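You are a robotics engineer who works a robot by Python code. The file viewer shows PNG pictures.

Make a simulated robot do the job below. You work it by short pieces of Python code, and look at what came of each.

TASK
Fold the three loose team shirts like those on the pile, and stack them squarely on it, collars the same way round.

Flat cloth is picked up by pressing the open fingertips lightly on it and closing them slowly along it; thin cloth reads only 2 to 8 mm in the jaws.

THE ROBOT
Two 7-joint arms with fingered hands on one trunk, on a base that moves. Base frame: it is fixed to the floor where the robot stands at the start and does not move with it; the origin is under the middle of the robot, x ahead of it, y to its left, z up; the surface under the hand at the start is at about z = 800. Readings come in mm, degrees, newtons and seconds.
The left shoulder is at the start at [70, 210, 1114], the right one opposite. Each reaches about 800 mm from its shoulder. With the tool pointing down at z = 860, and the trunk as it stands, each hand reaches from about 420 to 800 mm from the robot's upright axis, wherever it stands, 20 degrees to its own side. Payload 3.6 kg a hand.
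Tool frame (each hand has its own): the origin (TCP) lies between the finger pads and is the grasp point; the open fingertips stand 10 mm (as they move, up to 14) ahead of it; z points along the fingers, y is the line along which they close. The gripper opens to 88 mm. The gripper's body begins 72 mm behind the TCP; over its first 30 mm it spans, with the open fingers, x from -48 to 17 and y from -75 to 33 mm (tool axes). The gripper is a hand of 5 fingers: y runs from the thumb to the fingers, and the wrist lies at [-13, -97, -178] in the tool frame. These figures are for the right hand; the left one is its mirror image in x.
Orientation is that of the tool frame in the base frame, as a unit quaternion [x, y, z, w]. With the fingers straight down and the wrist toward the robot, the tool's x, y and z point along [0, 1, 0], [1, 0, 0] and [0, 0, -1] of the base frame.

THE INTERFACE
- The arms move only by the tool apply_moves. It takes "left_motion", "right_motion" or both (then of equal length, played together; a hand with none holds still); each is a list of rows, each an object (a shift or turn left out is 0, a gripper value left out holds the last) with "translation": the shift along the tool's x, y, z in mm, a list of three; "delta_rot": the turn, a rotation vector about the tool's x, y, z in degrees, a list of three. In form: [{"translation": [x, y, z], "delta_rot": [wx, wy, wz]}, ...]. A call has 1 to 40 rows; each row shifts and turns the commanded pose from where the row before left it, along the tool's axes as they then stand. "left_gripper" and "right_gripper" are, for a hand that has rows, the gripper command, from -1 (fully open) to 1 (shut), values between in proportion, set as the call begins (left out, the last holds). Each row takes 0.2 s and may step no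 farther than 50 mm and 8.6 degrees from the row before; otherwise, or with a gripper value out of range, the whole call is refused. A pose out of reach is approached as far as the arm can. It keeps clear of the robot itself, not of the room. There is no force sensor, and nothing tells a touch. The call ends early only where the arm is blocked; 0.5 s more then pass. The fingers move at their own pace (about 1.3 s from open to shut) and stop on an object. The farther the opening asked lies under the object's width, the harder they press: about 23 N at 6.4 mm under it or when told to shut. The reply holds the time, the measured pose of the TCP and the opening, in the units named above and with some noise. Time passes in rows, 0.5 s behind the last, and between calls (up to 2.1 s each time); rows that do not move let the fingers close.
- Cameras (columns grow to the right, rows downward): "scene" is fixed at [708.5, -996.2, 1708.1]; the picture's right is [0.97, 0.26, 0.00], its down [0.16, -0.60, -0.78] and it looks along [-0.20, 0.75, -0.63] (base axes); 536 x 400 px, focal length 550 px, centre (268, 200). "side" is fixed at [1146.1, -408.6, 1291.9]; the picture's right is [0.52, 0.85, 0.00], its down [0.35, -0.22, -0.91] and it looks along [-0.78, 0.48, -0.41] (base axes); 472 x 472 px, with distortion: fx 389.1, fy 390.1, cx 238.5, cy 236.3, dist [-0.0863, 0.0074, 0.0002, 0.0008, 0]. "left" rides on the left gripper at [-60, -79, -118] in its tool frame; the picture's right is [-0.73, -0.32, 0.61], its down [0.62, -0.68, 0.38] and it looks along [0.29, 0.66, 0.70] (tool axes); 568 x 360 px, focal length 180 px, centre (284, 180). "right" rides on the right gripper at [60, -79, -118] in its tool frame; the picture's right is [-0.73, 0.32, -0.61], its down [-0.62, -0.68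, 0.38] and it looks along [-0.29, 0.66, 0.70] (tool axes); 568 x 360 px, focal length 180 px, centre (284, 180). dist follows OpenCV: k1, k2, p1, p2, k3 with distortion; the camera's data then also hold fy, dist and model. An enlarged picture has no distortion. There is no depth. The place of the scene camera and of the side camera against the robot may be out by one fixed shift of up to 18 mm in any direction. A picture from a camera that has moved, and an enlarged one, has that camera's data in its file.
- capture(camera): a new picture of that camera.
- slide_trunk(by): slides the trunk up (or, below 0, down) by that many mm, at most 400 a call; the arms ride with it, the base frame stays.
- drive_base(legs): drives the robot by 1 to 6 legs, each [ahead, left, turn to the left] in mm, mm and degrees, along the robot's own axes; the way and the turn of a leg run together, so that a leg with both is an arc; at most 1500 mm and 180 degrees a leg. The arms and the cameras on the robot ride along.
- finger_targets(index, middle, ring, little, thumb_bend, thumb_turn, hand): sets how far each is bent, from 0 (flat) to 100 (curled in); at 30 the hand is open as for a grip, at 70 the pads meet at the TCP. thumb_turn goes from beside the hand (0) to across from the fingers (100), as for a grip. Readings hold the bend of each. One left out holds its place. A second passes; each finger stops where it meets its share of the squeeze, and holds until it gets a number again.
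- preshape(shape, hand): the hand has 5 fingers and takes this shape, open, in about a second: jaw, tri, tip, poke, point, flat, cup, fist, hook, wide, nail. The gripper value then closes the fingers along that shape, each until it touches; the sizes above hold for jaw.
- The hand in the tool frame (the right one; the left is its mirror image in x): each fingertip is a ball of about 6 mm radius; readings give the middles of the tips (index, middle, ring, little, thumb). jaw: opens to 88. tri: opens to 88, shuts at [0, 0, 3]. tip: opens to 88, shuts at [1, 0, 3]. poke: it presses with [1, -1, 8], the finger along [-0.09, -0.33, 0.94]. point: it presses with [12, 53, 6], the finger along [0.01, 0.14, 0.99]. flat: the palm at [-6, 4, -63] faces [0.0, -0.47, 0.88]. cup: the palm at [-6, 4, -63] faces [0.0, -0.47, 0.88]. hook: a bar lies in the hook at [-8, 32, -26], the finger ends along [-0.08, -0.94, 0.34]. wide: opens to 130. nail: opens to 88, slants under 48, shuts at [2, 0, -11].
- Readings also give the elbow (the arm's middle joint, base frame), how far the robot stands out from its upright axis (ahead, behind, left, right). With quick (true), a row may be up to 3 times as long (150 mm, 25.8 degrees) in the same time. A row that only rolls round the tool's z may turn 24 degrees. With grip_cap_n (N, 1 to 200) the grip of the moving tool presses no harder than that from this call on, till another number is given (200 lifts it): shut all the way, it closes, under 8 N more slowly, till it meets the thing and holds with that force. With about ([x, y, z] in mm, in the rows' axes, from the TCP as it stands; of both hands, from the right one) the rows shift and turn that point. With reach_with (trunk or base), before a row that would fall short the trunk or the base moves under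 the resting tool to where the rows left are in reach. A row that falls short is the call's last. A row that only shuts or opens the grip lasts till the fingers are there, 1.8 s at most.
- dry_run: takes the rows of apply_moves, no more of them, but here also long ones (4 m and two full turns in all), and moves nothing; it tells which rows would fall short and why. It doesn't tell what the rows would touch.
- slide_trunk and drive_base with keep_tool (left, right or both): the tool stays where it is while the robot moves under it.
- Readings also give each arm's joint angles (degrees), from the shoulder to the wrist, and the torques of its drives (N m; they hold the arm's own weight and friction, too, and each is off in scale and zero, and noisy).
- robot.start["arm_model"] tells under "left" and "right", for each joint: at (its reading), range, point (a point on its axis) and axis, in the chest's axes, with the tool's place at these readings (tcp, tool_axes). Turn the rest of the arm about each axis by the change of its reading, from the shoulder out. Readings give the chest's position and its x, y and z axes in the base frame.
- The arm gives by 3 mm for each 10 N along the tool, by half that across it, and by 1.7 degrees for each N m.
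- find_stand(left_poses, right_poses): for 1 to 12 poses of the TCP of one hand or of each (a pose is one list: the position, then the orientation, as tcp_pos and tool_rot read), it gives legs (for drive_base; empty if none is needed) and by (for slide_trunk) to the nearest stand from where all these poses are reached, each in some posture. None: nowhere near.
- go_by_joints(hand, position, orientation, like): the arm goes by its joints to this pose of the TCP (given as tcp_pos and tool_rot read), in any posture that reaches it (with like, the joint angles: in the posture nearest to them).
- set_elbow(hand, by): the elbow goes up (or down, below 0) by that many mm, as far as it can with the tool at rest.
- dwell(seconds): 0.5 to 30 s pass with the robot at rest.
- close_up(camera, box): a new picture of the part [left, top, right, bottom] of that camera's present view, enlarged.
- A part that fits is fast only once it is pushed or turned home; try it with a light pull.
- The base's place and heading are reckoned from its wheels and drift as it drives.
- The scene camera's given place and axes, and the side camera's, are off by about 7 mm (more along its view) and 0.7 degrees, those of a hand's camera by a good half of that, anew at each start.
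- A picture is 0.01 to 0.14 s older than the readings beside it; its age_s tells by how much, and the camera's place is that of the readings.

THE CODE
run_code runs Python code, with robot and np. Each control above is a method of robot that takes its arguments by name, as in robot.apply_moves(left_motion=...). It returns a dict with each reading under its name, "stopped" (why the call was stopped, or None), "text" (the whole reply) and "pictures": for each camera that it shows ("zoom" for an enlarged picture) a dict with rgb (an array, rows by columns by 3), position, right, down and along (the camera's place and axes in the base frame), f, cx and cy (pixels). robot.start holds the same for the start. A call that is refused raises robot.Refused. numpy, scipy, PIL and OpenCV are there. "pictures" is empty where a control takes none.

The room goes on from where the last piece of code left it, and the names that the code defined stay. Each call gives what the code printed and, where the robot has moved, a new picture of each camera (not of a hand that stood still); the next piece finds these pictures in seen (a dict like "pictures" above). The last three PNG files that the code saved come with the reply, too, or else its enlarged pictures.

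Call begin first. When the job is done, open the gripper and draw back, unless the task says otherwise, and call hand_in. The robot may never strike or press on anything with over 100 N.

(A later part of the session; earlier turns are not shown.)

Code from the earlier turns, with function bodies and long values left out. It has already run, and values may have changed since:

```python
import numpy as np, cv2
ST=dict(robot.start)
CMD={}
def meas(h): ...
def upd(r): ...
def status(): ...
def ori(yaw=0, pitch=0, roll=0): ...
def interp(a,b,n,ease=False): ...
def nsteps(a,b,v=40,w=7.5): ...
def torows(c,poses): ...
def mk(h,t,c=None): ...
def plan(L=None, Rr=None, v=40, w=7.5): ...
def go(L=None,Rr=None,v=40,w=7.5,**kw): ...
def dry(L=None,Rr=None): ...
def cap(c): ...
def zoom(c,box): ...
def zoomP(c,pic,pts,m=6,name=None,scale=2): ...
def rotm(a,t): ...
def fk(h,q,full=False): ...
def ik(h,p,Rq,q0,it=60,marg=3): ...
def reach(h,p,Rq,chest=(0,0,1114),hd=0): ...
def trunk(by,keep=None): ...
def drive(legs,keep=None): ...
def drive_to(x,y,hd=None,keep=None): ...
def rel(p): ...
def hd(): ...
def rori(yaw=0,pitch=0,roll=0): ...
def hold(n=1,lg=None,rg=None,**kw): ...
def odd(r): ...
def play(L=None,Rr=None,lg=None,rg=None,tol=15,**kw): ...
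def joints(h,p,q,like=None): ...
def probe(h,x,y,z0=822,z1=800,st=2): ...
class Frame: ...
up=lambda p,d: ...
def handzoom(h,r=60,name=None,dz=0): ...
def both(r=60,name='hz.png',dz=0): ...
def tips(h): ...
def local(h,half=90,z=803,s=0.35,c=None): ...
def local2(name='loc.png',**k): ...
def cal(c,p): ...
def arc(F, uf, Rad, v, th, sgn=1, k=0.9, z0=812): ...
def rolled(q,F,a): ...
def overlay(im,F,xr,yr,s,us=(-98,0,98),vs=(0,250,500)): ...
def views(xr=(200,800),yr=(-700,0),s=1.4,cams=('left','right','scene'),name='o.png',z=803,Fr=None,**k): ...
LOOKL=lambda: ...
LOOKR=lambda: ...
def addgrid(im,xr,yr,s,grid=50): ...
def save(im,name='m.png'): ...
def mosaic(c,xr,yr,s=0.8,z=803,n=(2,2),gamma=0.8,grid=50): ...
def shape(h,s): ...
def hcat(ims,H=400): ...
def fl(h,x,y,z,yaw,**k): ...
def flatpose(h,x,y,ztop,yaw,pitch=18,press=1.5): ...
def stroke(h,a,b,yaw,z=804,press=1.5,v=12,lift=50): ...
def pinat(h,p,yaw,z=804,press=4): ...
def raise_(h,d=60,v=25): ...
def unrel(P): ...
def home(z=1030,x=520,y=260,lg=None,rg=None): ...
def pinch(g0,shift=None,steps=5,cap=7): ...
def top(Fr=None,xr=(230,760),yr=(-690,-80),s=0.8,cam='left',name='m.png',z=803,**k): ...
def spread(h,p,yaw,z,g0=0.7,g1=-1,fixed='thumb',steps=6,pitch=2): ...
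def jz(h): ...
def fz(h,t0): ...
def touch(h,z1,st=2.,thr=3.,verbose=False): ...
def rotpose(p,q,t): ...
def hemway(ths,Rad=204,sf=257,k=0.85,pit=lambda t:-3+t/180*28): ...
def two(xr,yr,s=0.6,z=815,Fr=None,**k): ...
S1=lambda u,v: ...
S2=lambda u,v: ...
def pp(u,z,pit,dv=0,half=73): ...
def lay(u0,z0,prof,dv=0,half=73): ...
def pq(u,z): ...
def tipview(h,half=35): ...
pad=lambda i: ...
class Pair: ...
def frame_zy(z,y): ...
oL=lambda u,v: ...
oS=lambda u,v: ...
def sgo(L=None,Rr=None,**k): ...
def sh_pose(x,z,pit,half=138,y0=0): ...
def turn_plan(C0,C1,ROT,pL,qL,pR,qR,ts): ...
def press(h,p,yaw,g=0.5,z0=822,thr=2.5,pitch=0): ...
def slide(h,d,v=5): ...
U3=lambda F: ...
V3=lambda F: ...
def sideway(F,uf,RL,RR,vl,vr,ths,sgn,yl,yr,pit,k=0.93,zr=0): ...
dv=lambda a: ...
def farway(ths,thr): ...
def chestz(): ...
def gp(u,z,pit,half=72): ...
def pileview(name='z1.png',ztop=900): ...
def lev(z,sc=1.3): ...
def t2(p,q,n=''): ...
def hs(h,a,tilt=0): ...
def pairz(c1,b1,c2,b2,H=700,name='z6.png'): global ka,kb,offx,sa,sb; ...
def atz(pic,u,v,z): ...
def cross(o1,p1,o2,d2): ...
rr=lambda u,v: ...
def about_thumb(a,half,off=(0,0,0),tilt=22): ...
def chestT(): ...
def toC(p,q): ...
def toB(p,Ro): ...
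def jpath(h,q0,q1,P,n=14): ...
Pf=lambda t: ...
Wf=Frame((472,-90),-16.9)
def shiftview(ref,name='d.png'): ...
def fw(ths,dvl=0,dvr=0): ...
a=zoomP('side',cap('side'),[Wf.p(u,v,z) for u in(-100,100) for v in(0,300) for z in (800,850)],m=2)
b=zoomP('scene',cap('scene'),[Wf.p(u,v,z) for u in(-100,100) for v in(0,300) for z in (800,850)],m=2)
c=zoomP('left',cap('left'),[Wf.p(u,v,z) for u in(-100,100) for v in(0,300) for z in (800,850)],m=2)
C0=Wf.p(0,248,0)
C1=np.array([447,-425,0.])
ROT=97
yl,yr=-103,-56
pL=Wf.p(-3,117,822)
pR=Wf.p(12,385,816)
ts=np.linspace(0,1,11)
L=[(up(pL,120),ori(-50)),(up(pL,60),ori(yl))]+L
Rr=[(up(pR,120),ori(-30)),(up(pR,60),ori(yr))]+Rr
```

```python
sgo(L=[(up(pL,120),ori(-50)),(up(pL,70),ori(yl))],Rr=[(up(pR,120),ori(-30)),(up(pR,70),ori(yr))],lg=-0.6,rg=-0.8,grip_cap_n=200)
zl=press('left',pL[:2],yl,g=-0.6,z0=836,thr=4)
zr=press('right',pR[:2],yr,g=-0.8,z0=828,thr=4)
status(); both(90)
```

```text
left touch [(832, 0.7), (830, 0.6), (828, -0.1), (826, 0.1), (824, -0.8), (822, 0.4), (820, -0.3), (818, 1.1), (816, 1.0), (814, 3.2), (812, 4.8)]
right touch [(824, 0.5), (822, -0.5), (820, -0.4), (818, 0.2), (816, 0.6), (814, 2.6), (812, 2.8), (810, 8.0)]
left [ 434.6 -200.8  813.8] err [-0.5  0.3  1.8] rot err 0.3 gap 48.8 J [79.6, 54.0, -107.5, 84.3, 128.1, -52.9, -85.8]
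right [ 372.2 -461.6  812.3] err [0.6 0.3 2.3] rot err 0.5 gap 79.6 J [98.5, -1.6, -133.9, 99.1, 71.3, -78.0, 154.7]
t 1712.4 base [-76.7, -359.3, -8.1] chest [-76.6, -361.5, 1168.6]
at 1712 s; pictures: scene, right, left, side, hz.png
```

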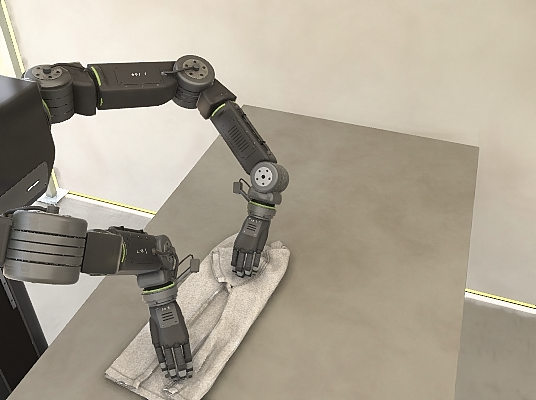

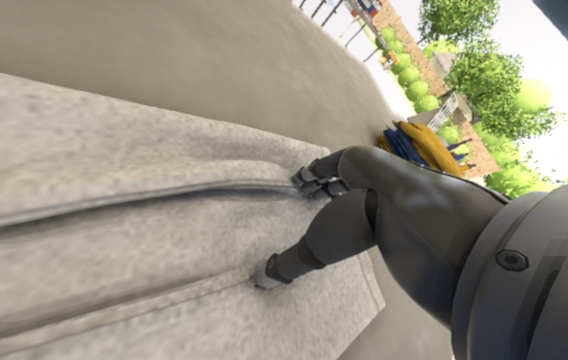

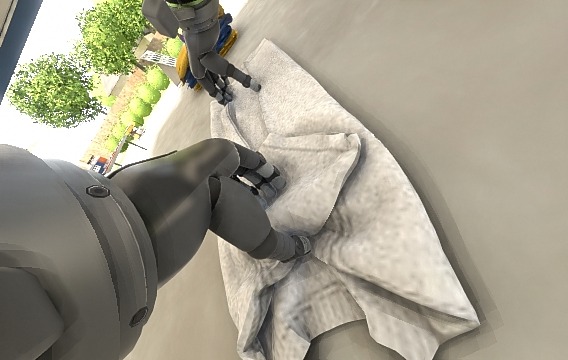

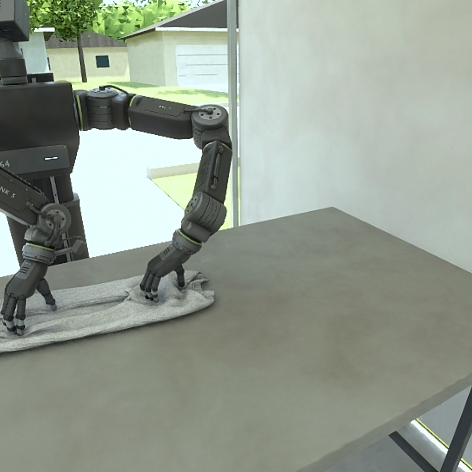

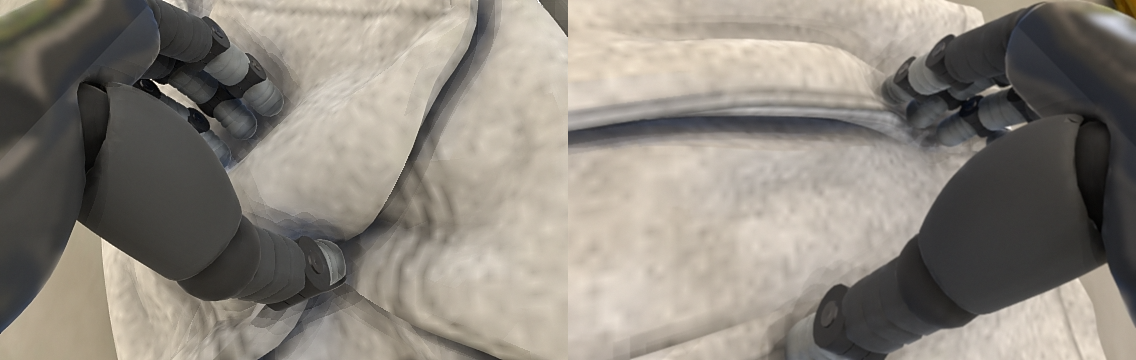

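```python
print(ST['text'][:2500])
print(np.round(tips('left'),0))
views((250,650),(-680,-30),s=0.9,cams=('scene','side'),z=808,Fr=Wf,us=(-100,0,100),vs=(0,250,487))
```

```text
taken
[[ 422. -230.  812.]
 [ 437. -232.  811.]
 [ 452. -229.  814.]
 [ 463. -234.  824.]
 [ 443. -169.  812.]]
at 1712 s; pictures: o.png
```

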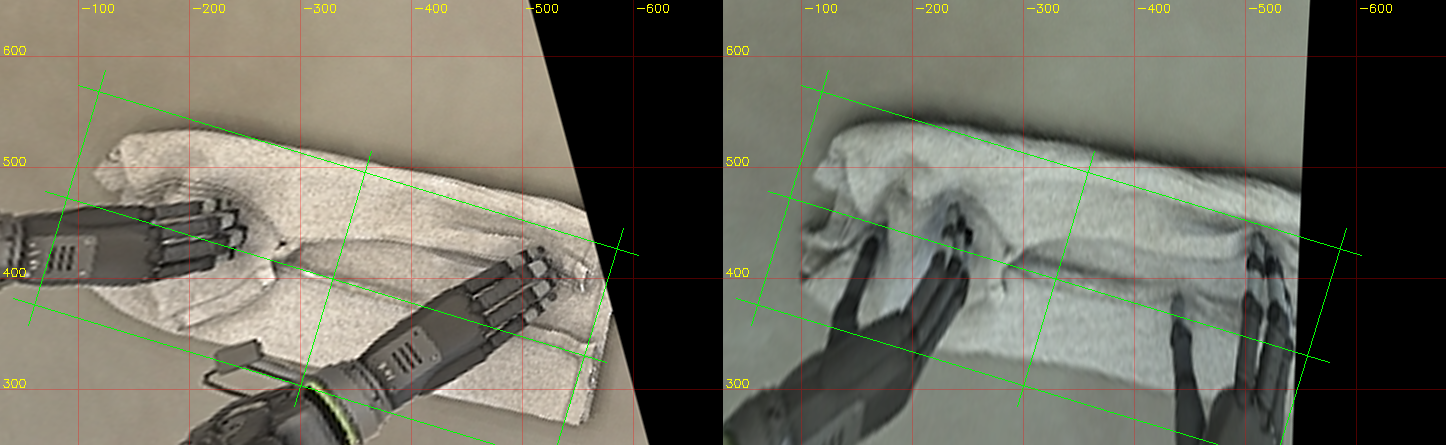

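```python
for z in (815,818,822,828):
    go(L=[[pL[0],pL[1],z]],v=3,lg=-0.6); print(z,ST['left_finger_gap'],np.round(meas('left')[0],1))
views((250,650),(-680,-30),s=0.9,cams=('scene','side'),z=808,Fr=Wf,us=(-100,0,100),vs=(0,250,487))
```

```text
815 48.2 [ 433.7 -199.7  814.9]
818 46.3 [ 433.4 -199.3  818. ]
822 43.4 [ 435.5 -200.3  820.9]
828 65.7 [ 434.7 -199.7  826.1]
at 1716 s; pictures: scene, right, left, side, o.png
```

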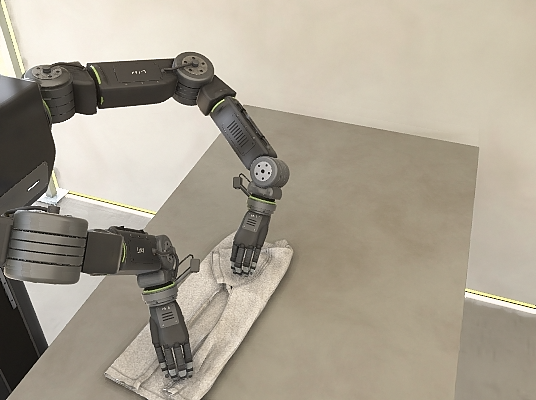

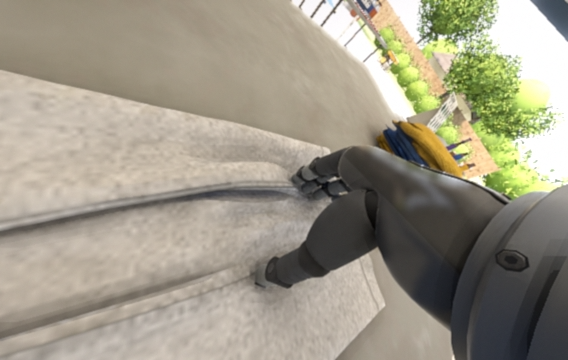

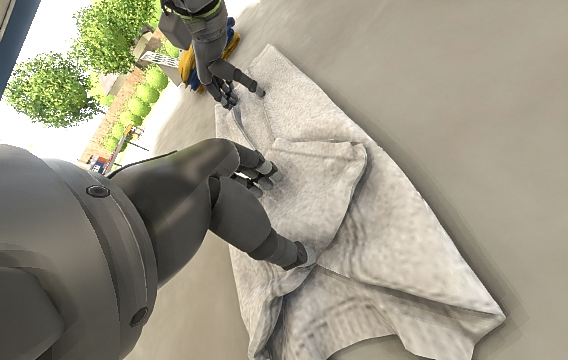

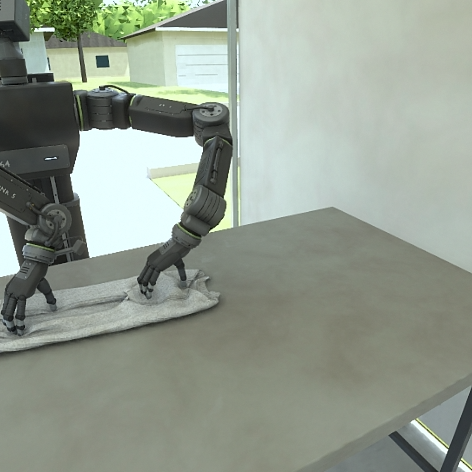

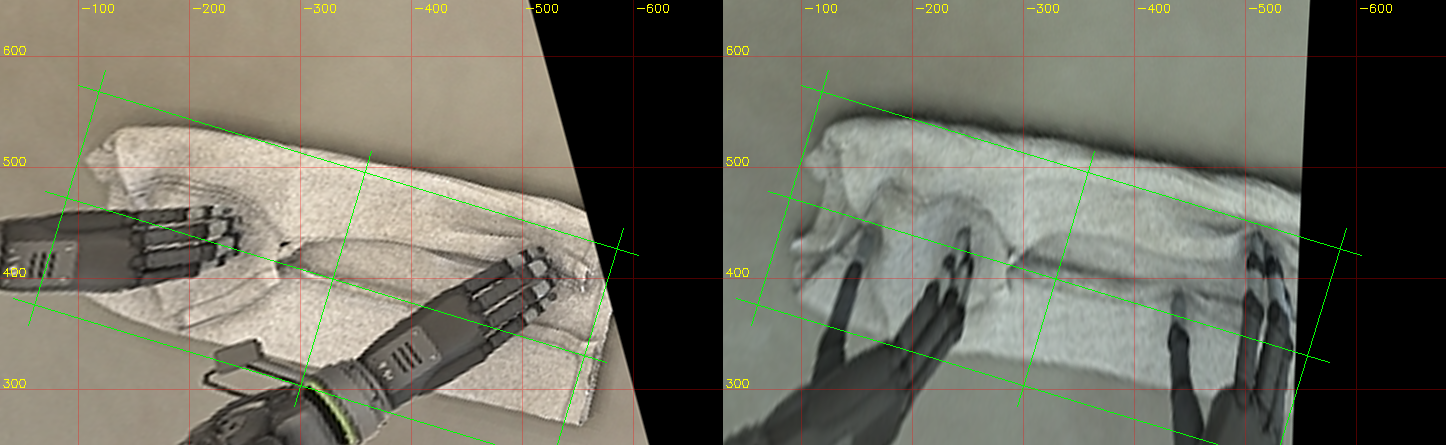

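```python
go(L=[[pL[0],pL[1],880]],v=10,lg=-0.6)
print({k:v for k,v in ST.items() if 'bend' in k or 'finger' in k})
views((250,650),(-680,-30),s=0.9,cams=('scene','side'),z=808,Fr=Wf,us=(-100,0,100),vs=(0,250,487))
```

```text
{'left_finger_gap': 68.6, 'left_bend': [38.0, 38.0, 38.0, 40.0, 40.0, 99.0], 'left_fingertips': [[-4.8, 40.0, 3.1], [9.1, 40.8, 2.7], [24.7, 40.3, 0.4], [35.0, 40.1, -11.8], [-0.4, -41.0, 2.0]], 'right_finger_gap': 75.0, 'right_bend': [34.0, 34.0, 34.0, 35.0, 38.0, 98.0], 'right_fingertips': [[4.8, 45.0, 4.3], [-8.7, 45.8, 2.6], [-23.2, 46.0, 1.8], [-35.8, 43.8, -14.3], [0.0, -44.3, 2.0]]}
at 1719 s; pictures: scene, left, side, o.png
```

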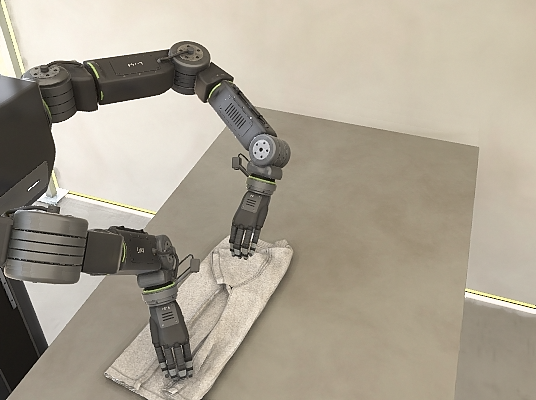

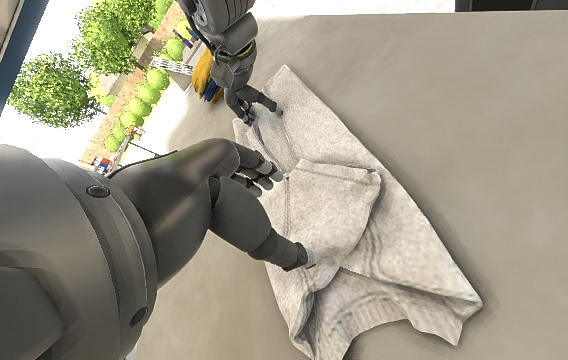

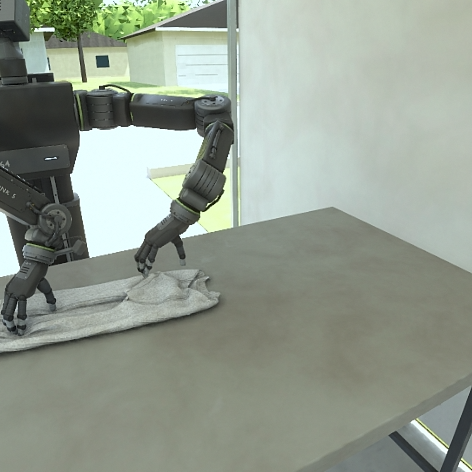

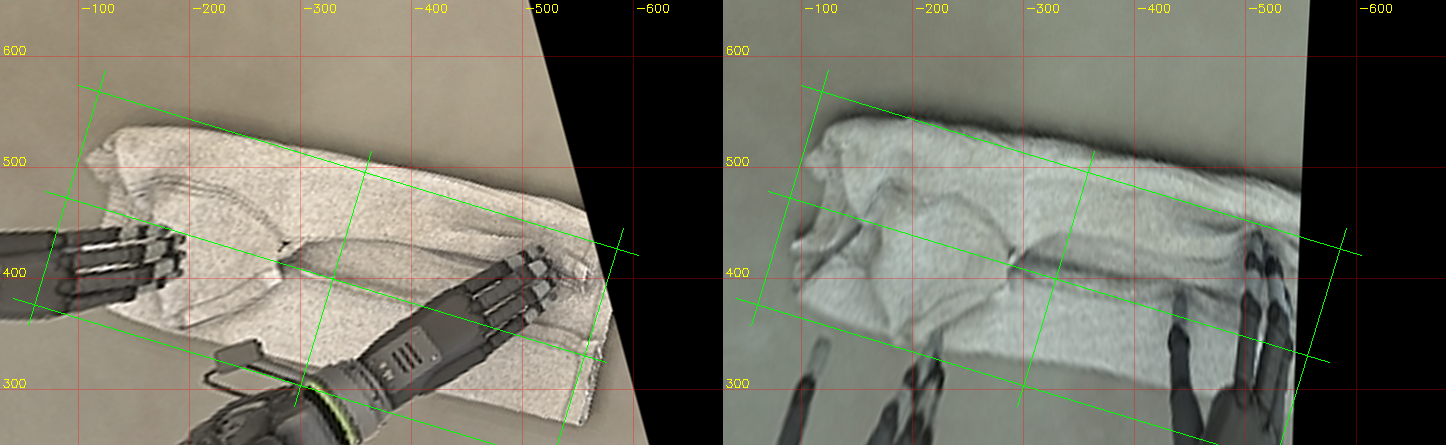

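```python
r=robot.finger_targets(index=40,middle=40,ring=40,little=42,thumb_bend=42,thumb_turn=100,hand='left'); upd(r)
print(ST['left_bend'],ST['left_finger_gap'])
pL=Wf.p(-3,135,822)
go(L=[[pL[0],pL[1],840]],v=10)
t0=np.array(ST['left_joint torques'])
for z in (832,827,823,820,818):
    go(L=[[pL[0],pL[1],z]],v=3); print(z,ST['left_finger_gap'],ST['left_bend'],np.round(meas('left')[0],1),round(fz('left',t0),1))
```

```text
[40.0, 40.0, 40.0, 42.0, 43.0, 99.0] 62.3
832 62.3 [40.0, 40.0, 40.0, 42.0, 43.0, 99.0] [ 427.9 -217.7  831.9] -0.3
827 62.3 [40.0, 40.0, 40.0, 42.0, 43.0, 99.0] [ 429.6 -218.   826.7] -1.0
823 62.3 [40.0, 40.0, 40.0, 42.0, 43.0, 99.0] [ 429.  -217.4  821.8] -0.4
820 62.3 [40.0, 40.0, 40.0, 42.0, 43.0, 99.0] [ 429.8 -217.   820. ] -0.0
818 62.3 [40.0, 40.0, 40.0, 42.0, 43.0, 99.0] [ 429.5 -217.7  818.2] 0.6
at 1727 s; pictures: scene, left, side
```

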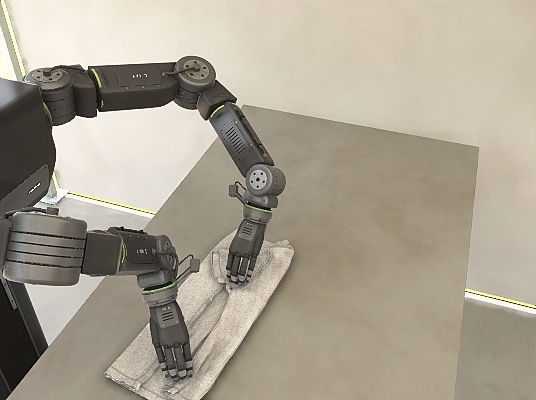

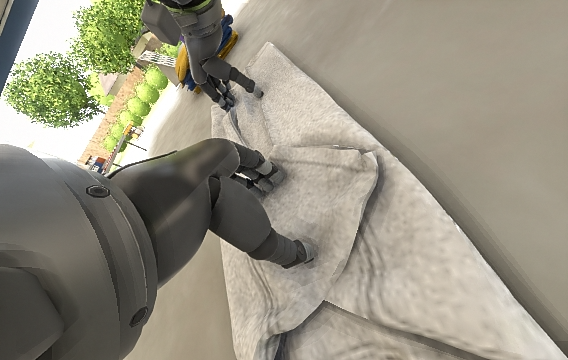

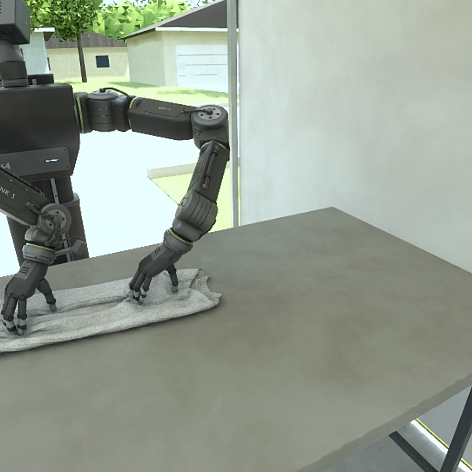

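```python
go(L=[[pL[0],pL[1],815.5]],Rr=[[pR[0],pR[1],811]],v=3); print(ST['left_finger_gap'],ST['left_bend'],np.round(meas('left')[0],1),round(fz('left',t0),1))
pL0,qL0=CMD['left']; pR0,qR0=CMD['right']
TL,TR=turn_plan(C0,C1,ROT,pL0,qL0,pR0,qR0,np.linspace(0,1,37)[1:])
print(dry(TL[2::3],TR[2::3])['text'][:100])
play(TL[:12],TR[:12])
status()
views((200,700),(-700,-30),s=0.9,cams=('scene','side'),z=808)
```

```text
62.3 [40.0, 40.0, 40.0, 42.0, 43.0, 99.0] [ 430.1 -216.9  815.3] -0.6
every row is in reach
left fingertips at the last pose, as now bent (base frame): [[373.0, -416.0, 8
left [ 383.  -250.7  816. ] err [0.4 1.  0.5] rot err 0.2 gap 62.4 J [92.7, 58.5, -125.9, 113.2, 84.0, -21.8, -10.5]
right [ 463.5 -488.8  813. ] err [-0.1 -0.1  2. ] rot err 0.8 gap 72.7 J [93.7, 13.0, -127.3, 92.5, 49.6, -63.7, 116.5]
t 1731.3 base [-76.7, -359.3, -8.1] chest [-76.3, -360.6, 1160.9]
at 1732 s; pictures: scene, right, left, side, o.png
```

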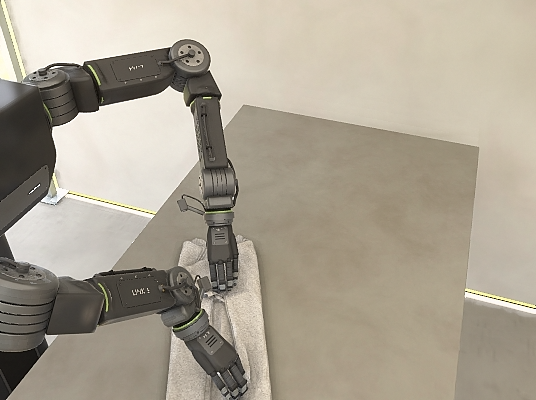

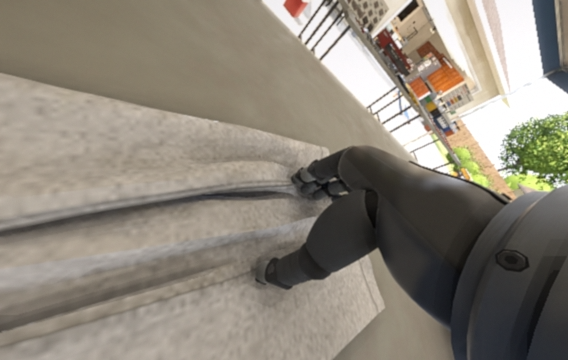

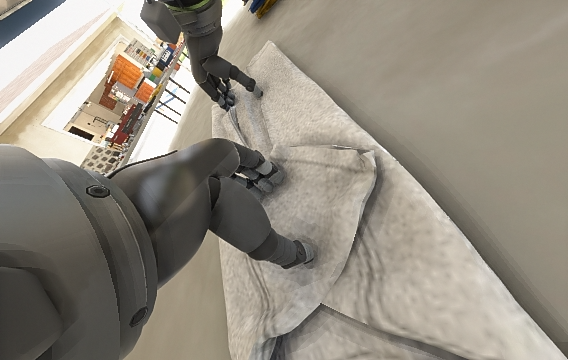

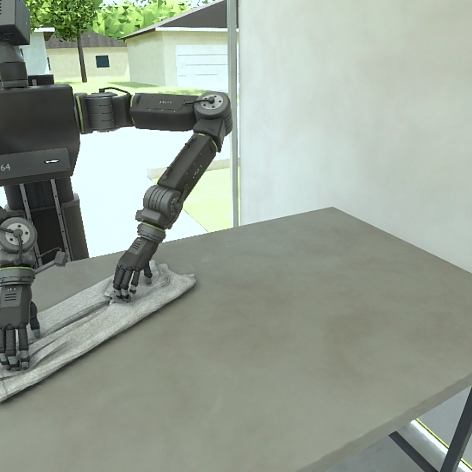

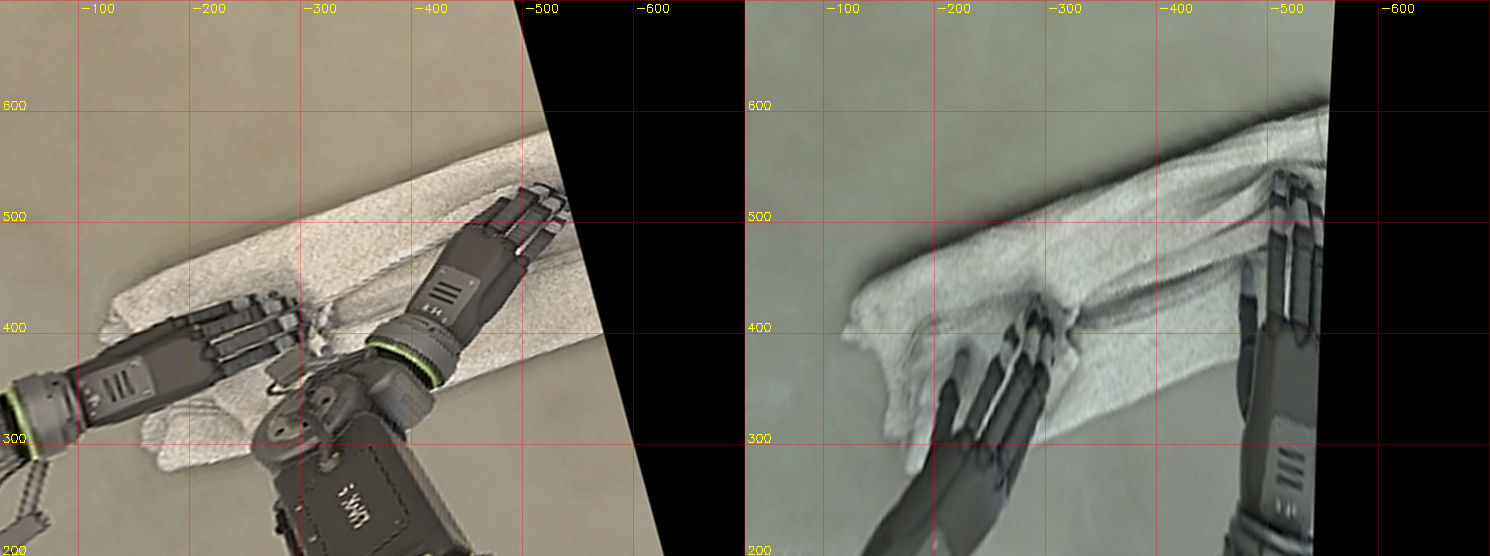

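```python
play(TL[12:],TR[12:])
status()
go(L=[up(CMD['left'][0],8),up(CMD['left'][0],80)],Rr=[up(CMD['right'][0],8),up(CMD['right'][0],80)],v=8)
views((130,760),(-650,-200),s=0.9,cams=('scene','side'),z=808)
```

```text
left [ 335.  -407.9  815.2] err [-0.2  0.6 -0.3] rot err 0.4 gap 62.7 J [85.7, 17.1, -120.6, 118.9, 34.4, -81.1, 120.1]
right [ 586.6 -438.1  811.9] err [ 2.6 -1.4  0.9] rot err 0.5 gap 72.3 J [74.6, 2.4, -97.7, 35.2, 102.4, -37.0, -23.7]
t 1737.1 base [-76.6, -359.3, -8.1] chest [-75.8, -362.5, 1164.5]
at 1740 s; pictures: scene, right, left, side, o.png
```

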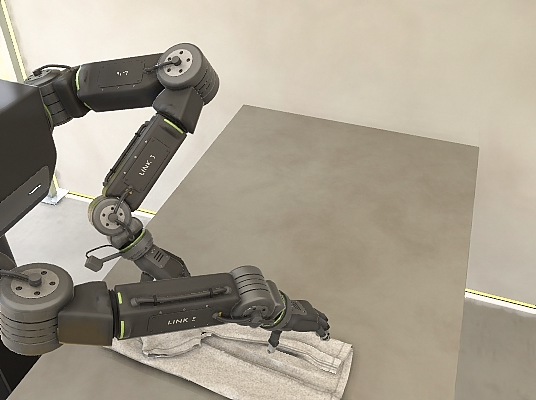

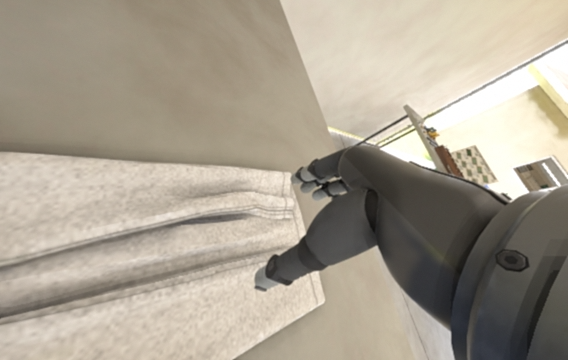

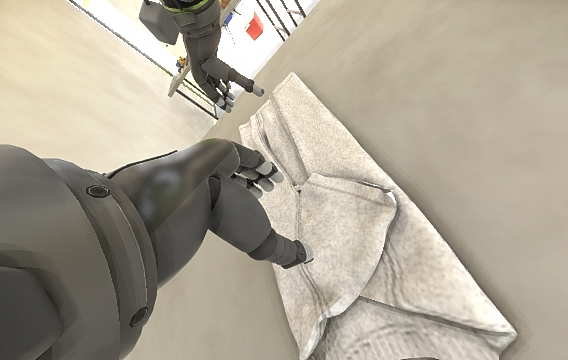

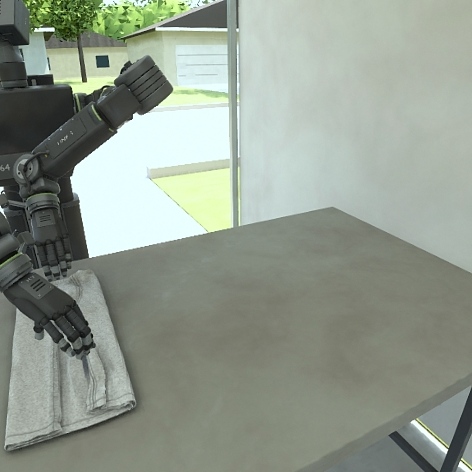

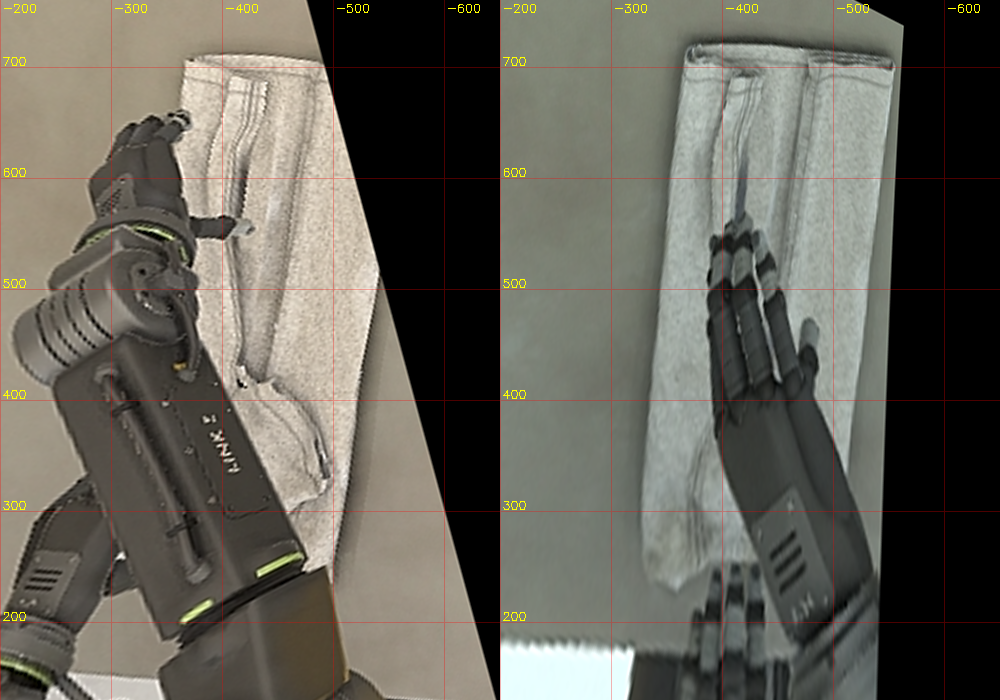

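```python
sgo(L=[(rel([430,60,930]),rori(0)),(rel([480,230,1020]),rori(0))],Rr=[(rel([620,-130,930]),rori(30)),(rel([500,-230,1020]),rori(0))],lg=0.3,rg=0.3)
drive_to(-215,-375)
G=Frame((205,-400),-8)
sgo(L=[(G.p(150,-190,1070),ori(-8))],Rr=[(G.p(150,190,1070),ori(-8))])
status()
two((140,760),(-620,-240),s=0.65,z=810,Fr=G,us=(0,250,490),vs=(-98,0,98))
```

```text
left [ 379.5 -232.  1070.1] err [-0.5  0.7  0.1] rot err 0.2 gap 28.8 J [126.0, 50.7, -121.0, 104.7, 80.0, -59.5, 57.0]
right [ 325.2 -609.4 1072.3] err [-1.9 -0.4  2.3] rot err 0.4 gap 31.2 J [115.5, 43.2, -106.6, 104.3, 75.0, -68.4, 65.4]
t 1747.1 base [-216.3, -377.0, -7.7] chest [-215.0, -375.8, 1159.3]
at 1747 s; pictures: scene, right, left, side, m.png
```

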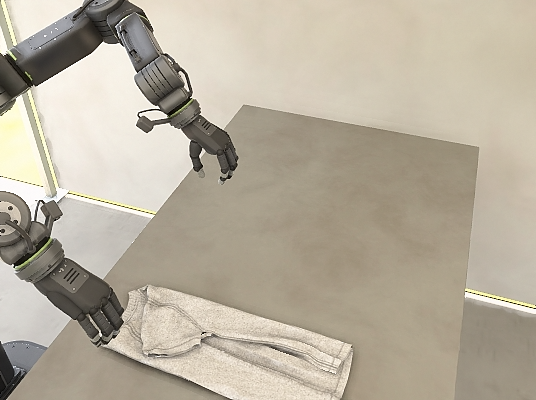

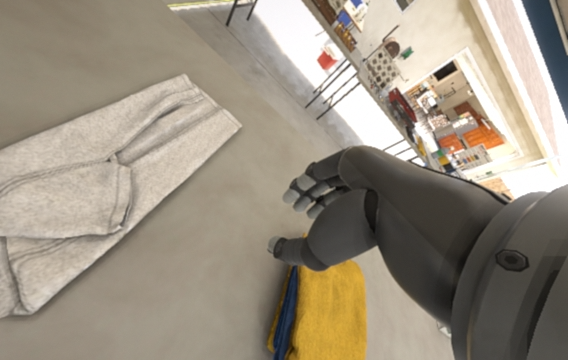

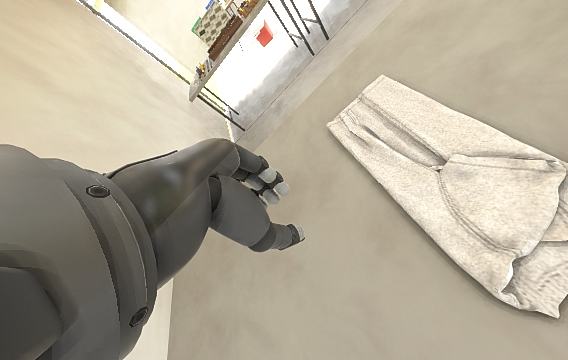

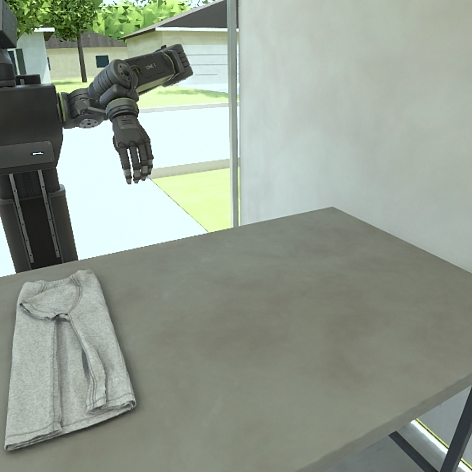

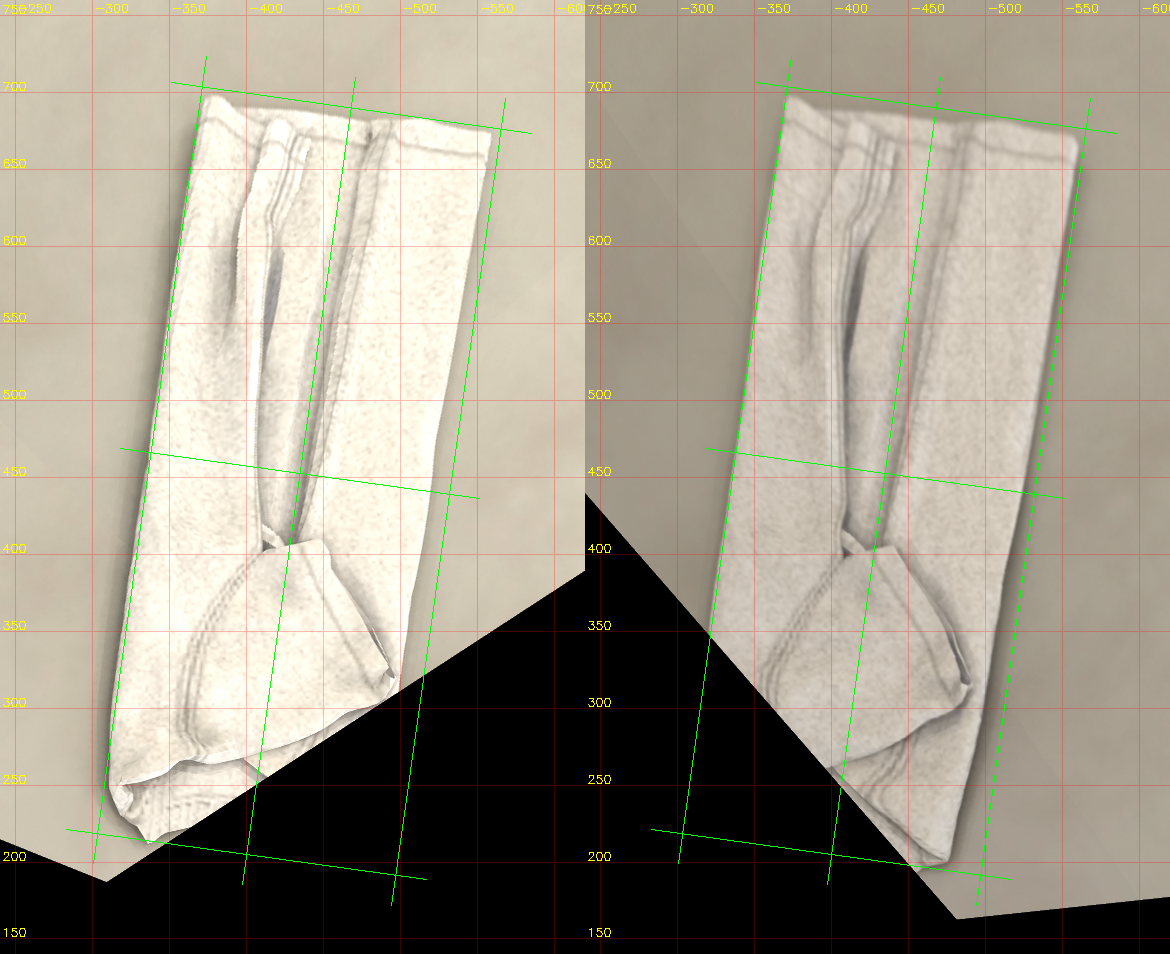

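```python
drive_to(-290,-365)
sgo(L=[(G.p(40,-170,1050),ori(-8))],Rr=[(G.p(40,170,1050),ori(-8))])
two((140,500),(-560,-260),s=0.45,z=810,Fr=G,us=(0,250,490),vs=(-98,0,98))
P=[G.p(u,v,z) for u in(-10,220) for v in(-105,105) for z in (800,840)]
save(hcat([zoomP(c,cap(c),P,m=2)['rgb'] for c in ('side','scene','left','right')],420),'z1.png')
```

```text
at 1751 s; pictures: scene, right, left, side, m.png
```

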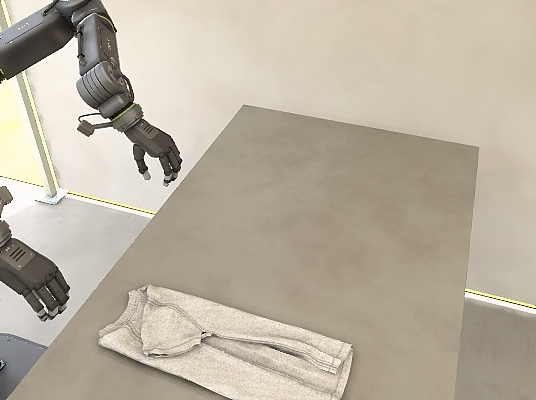

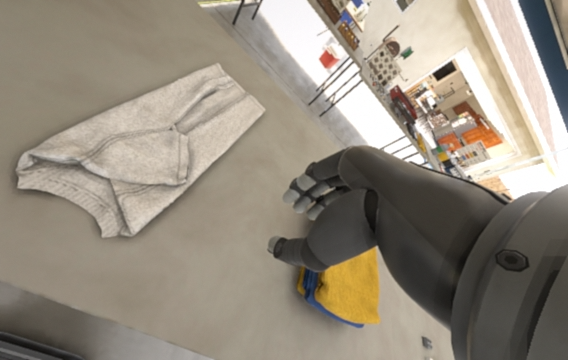

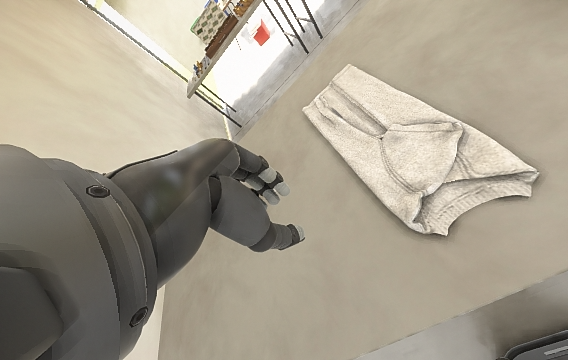

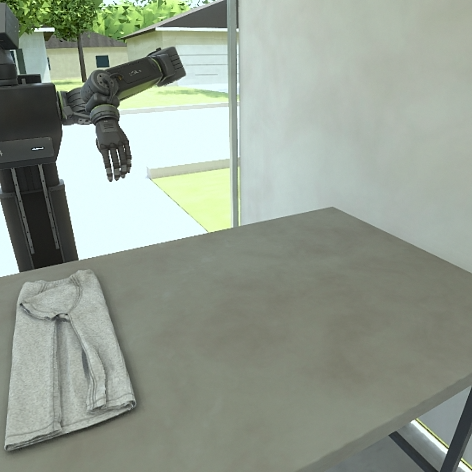

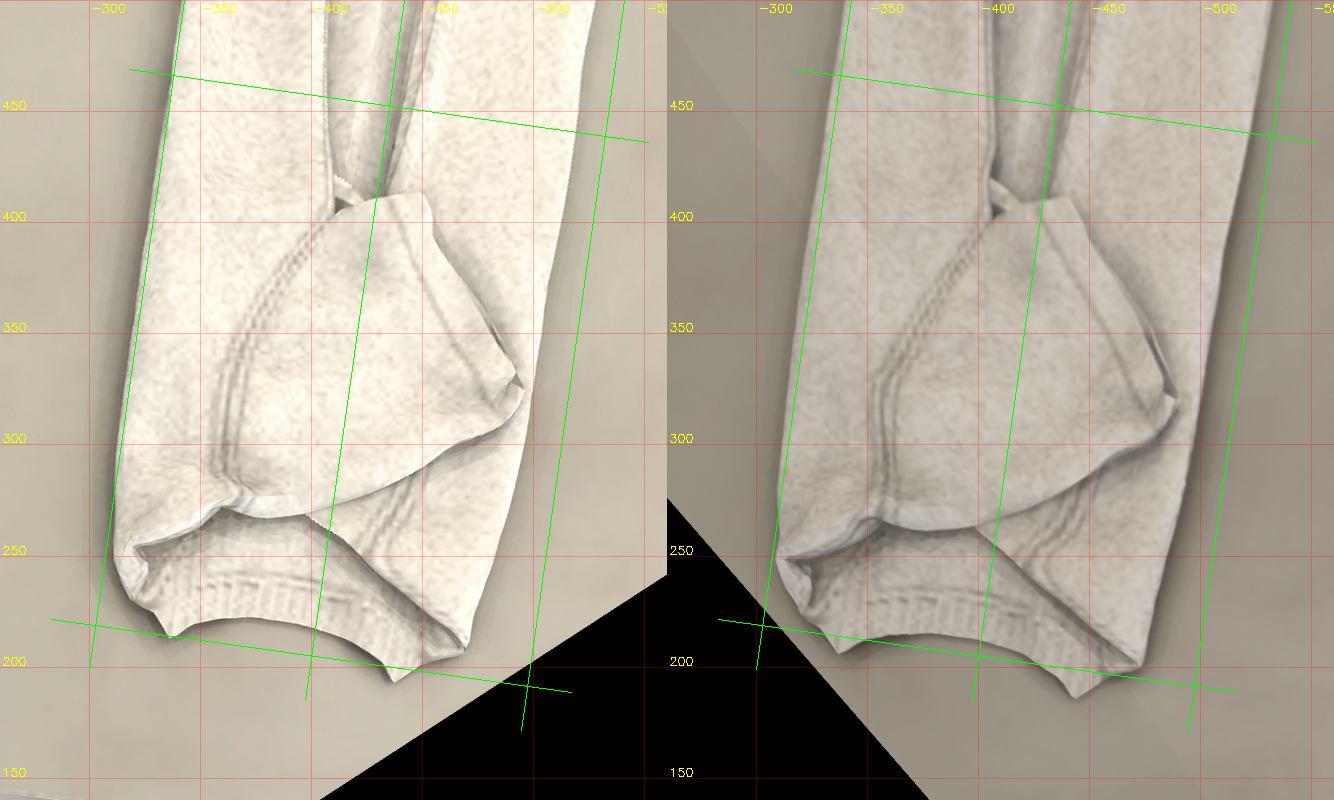

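```python
G=Frame((201,-389),-9)
drive_to(-200,-345)
def sp(u,half,z,toe=23): return (G.p(u,-half,z),ori(G.ang-toe)),(G.p(u,half,z),ori(G.ang+toe))
def gosp(*a,v=40,**k):
    l,r=sp(*a); return sgo(L=[l],Rr=[r],v=v,**k)
gosp(265,62,900,lg=1,rg=1,grip_cap_n=5)
gosp(265,62,826)
tl=np.array(ST['left_joint torques']); tr=np.array(ST['right_joint torques'])
for z in (820,817,815,813.5):
    gosp(265,62,z,v=3); print(z,round(fz('left',tl),1),round(fz('right',tr),1),np.round(meas('left')[0][2],1),np.round(meas('right')[0][2],1))
views((130,760),(-650,-200),s=0.9,cams=('scene','side'),z=808)
```

```text
820 -1.4 -1.7 819.4 820.6
817 -0.6 -0.7 816.9 816.2
815 -0.1 -0.1 815.6 814.3
813.5 2.2 0.9 814.4 813.9
at 1759 s; pictures: scene, right, left, side, o.png
```

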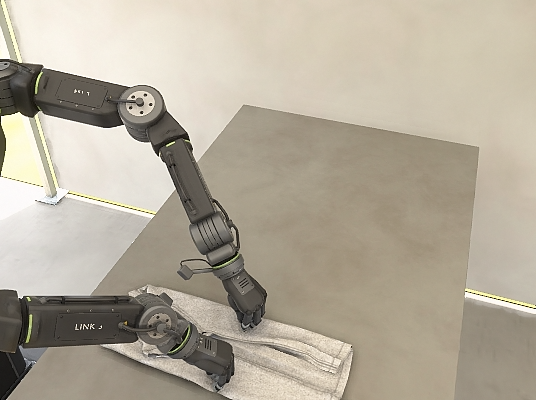

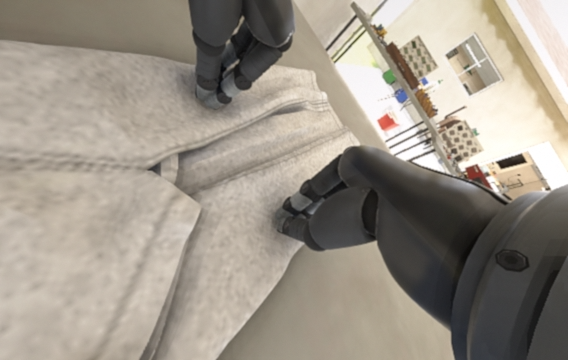

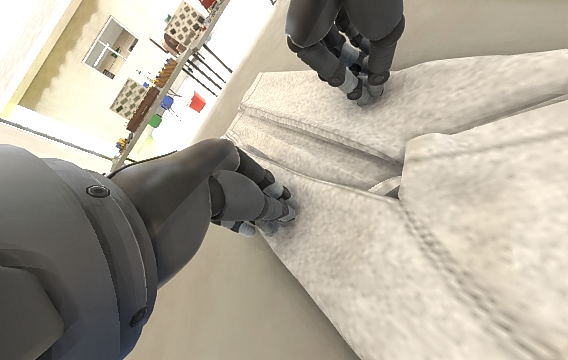

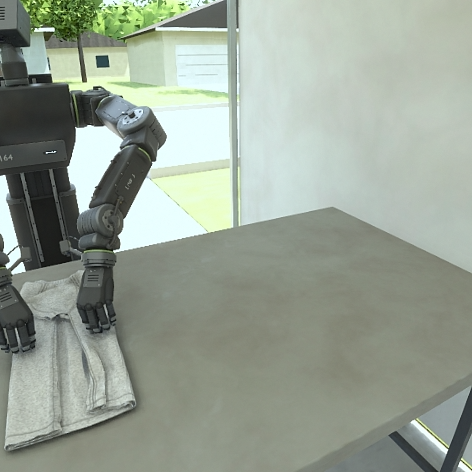

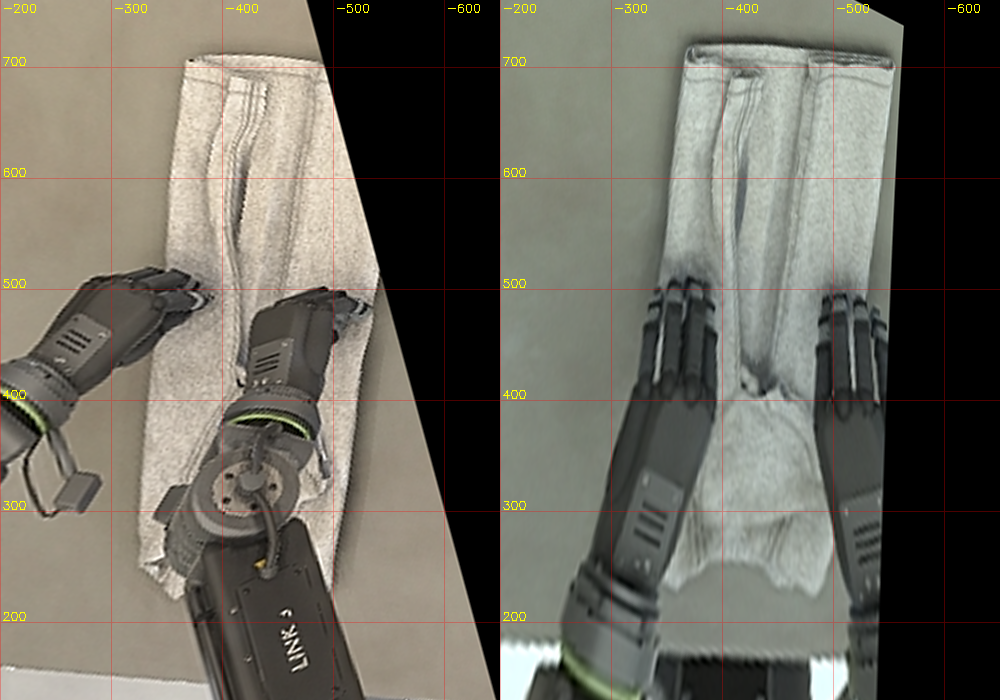

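```python
gosp(265,71,813.5,v=2)
gosp(265,71,850,v=8)
views((130,760),(-650,-200),s=0.9,cams=('scene','side'),z=808,name='o1.png')
gosp(85,62,860)
gosp(85,58,830,v=15)
tl=np.array(ST['left_joint torques']); tr=np.array(ST['right_joint torques'])
for z in (824,820,818,816):
    gosp(85,58,z,v=3); print(z,round(fz('left',tl),1),round(fz('right',tr),1),np.round(meas('left')[0][2],1),np.round(meas('right')[0][2],1))
views((130,760),(-650,-200),s=0.9,cams=('scene','side'),z=808)
```

```text
824 0.2 -0.1 823.7 823.6
820 0.9 -0.5 820.4 820.0
818 0.2 -0.1 817.6 817.5
816 -0.2 -0.0 816.9 815.6
at 1770 s; pictures: scene, right, left, side, o1.png, o.png
```

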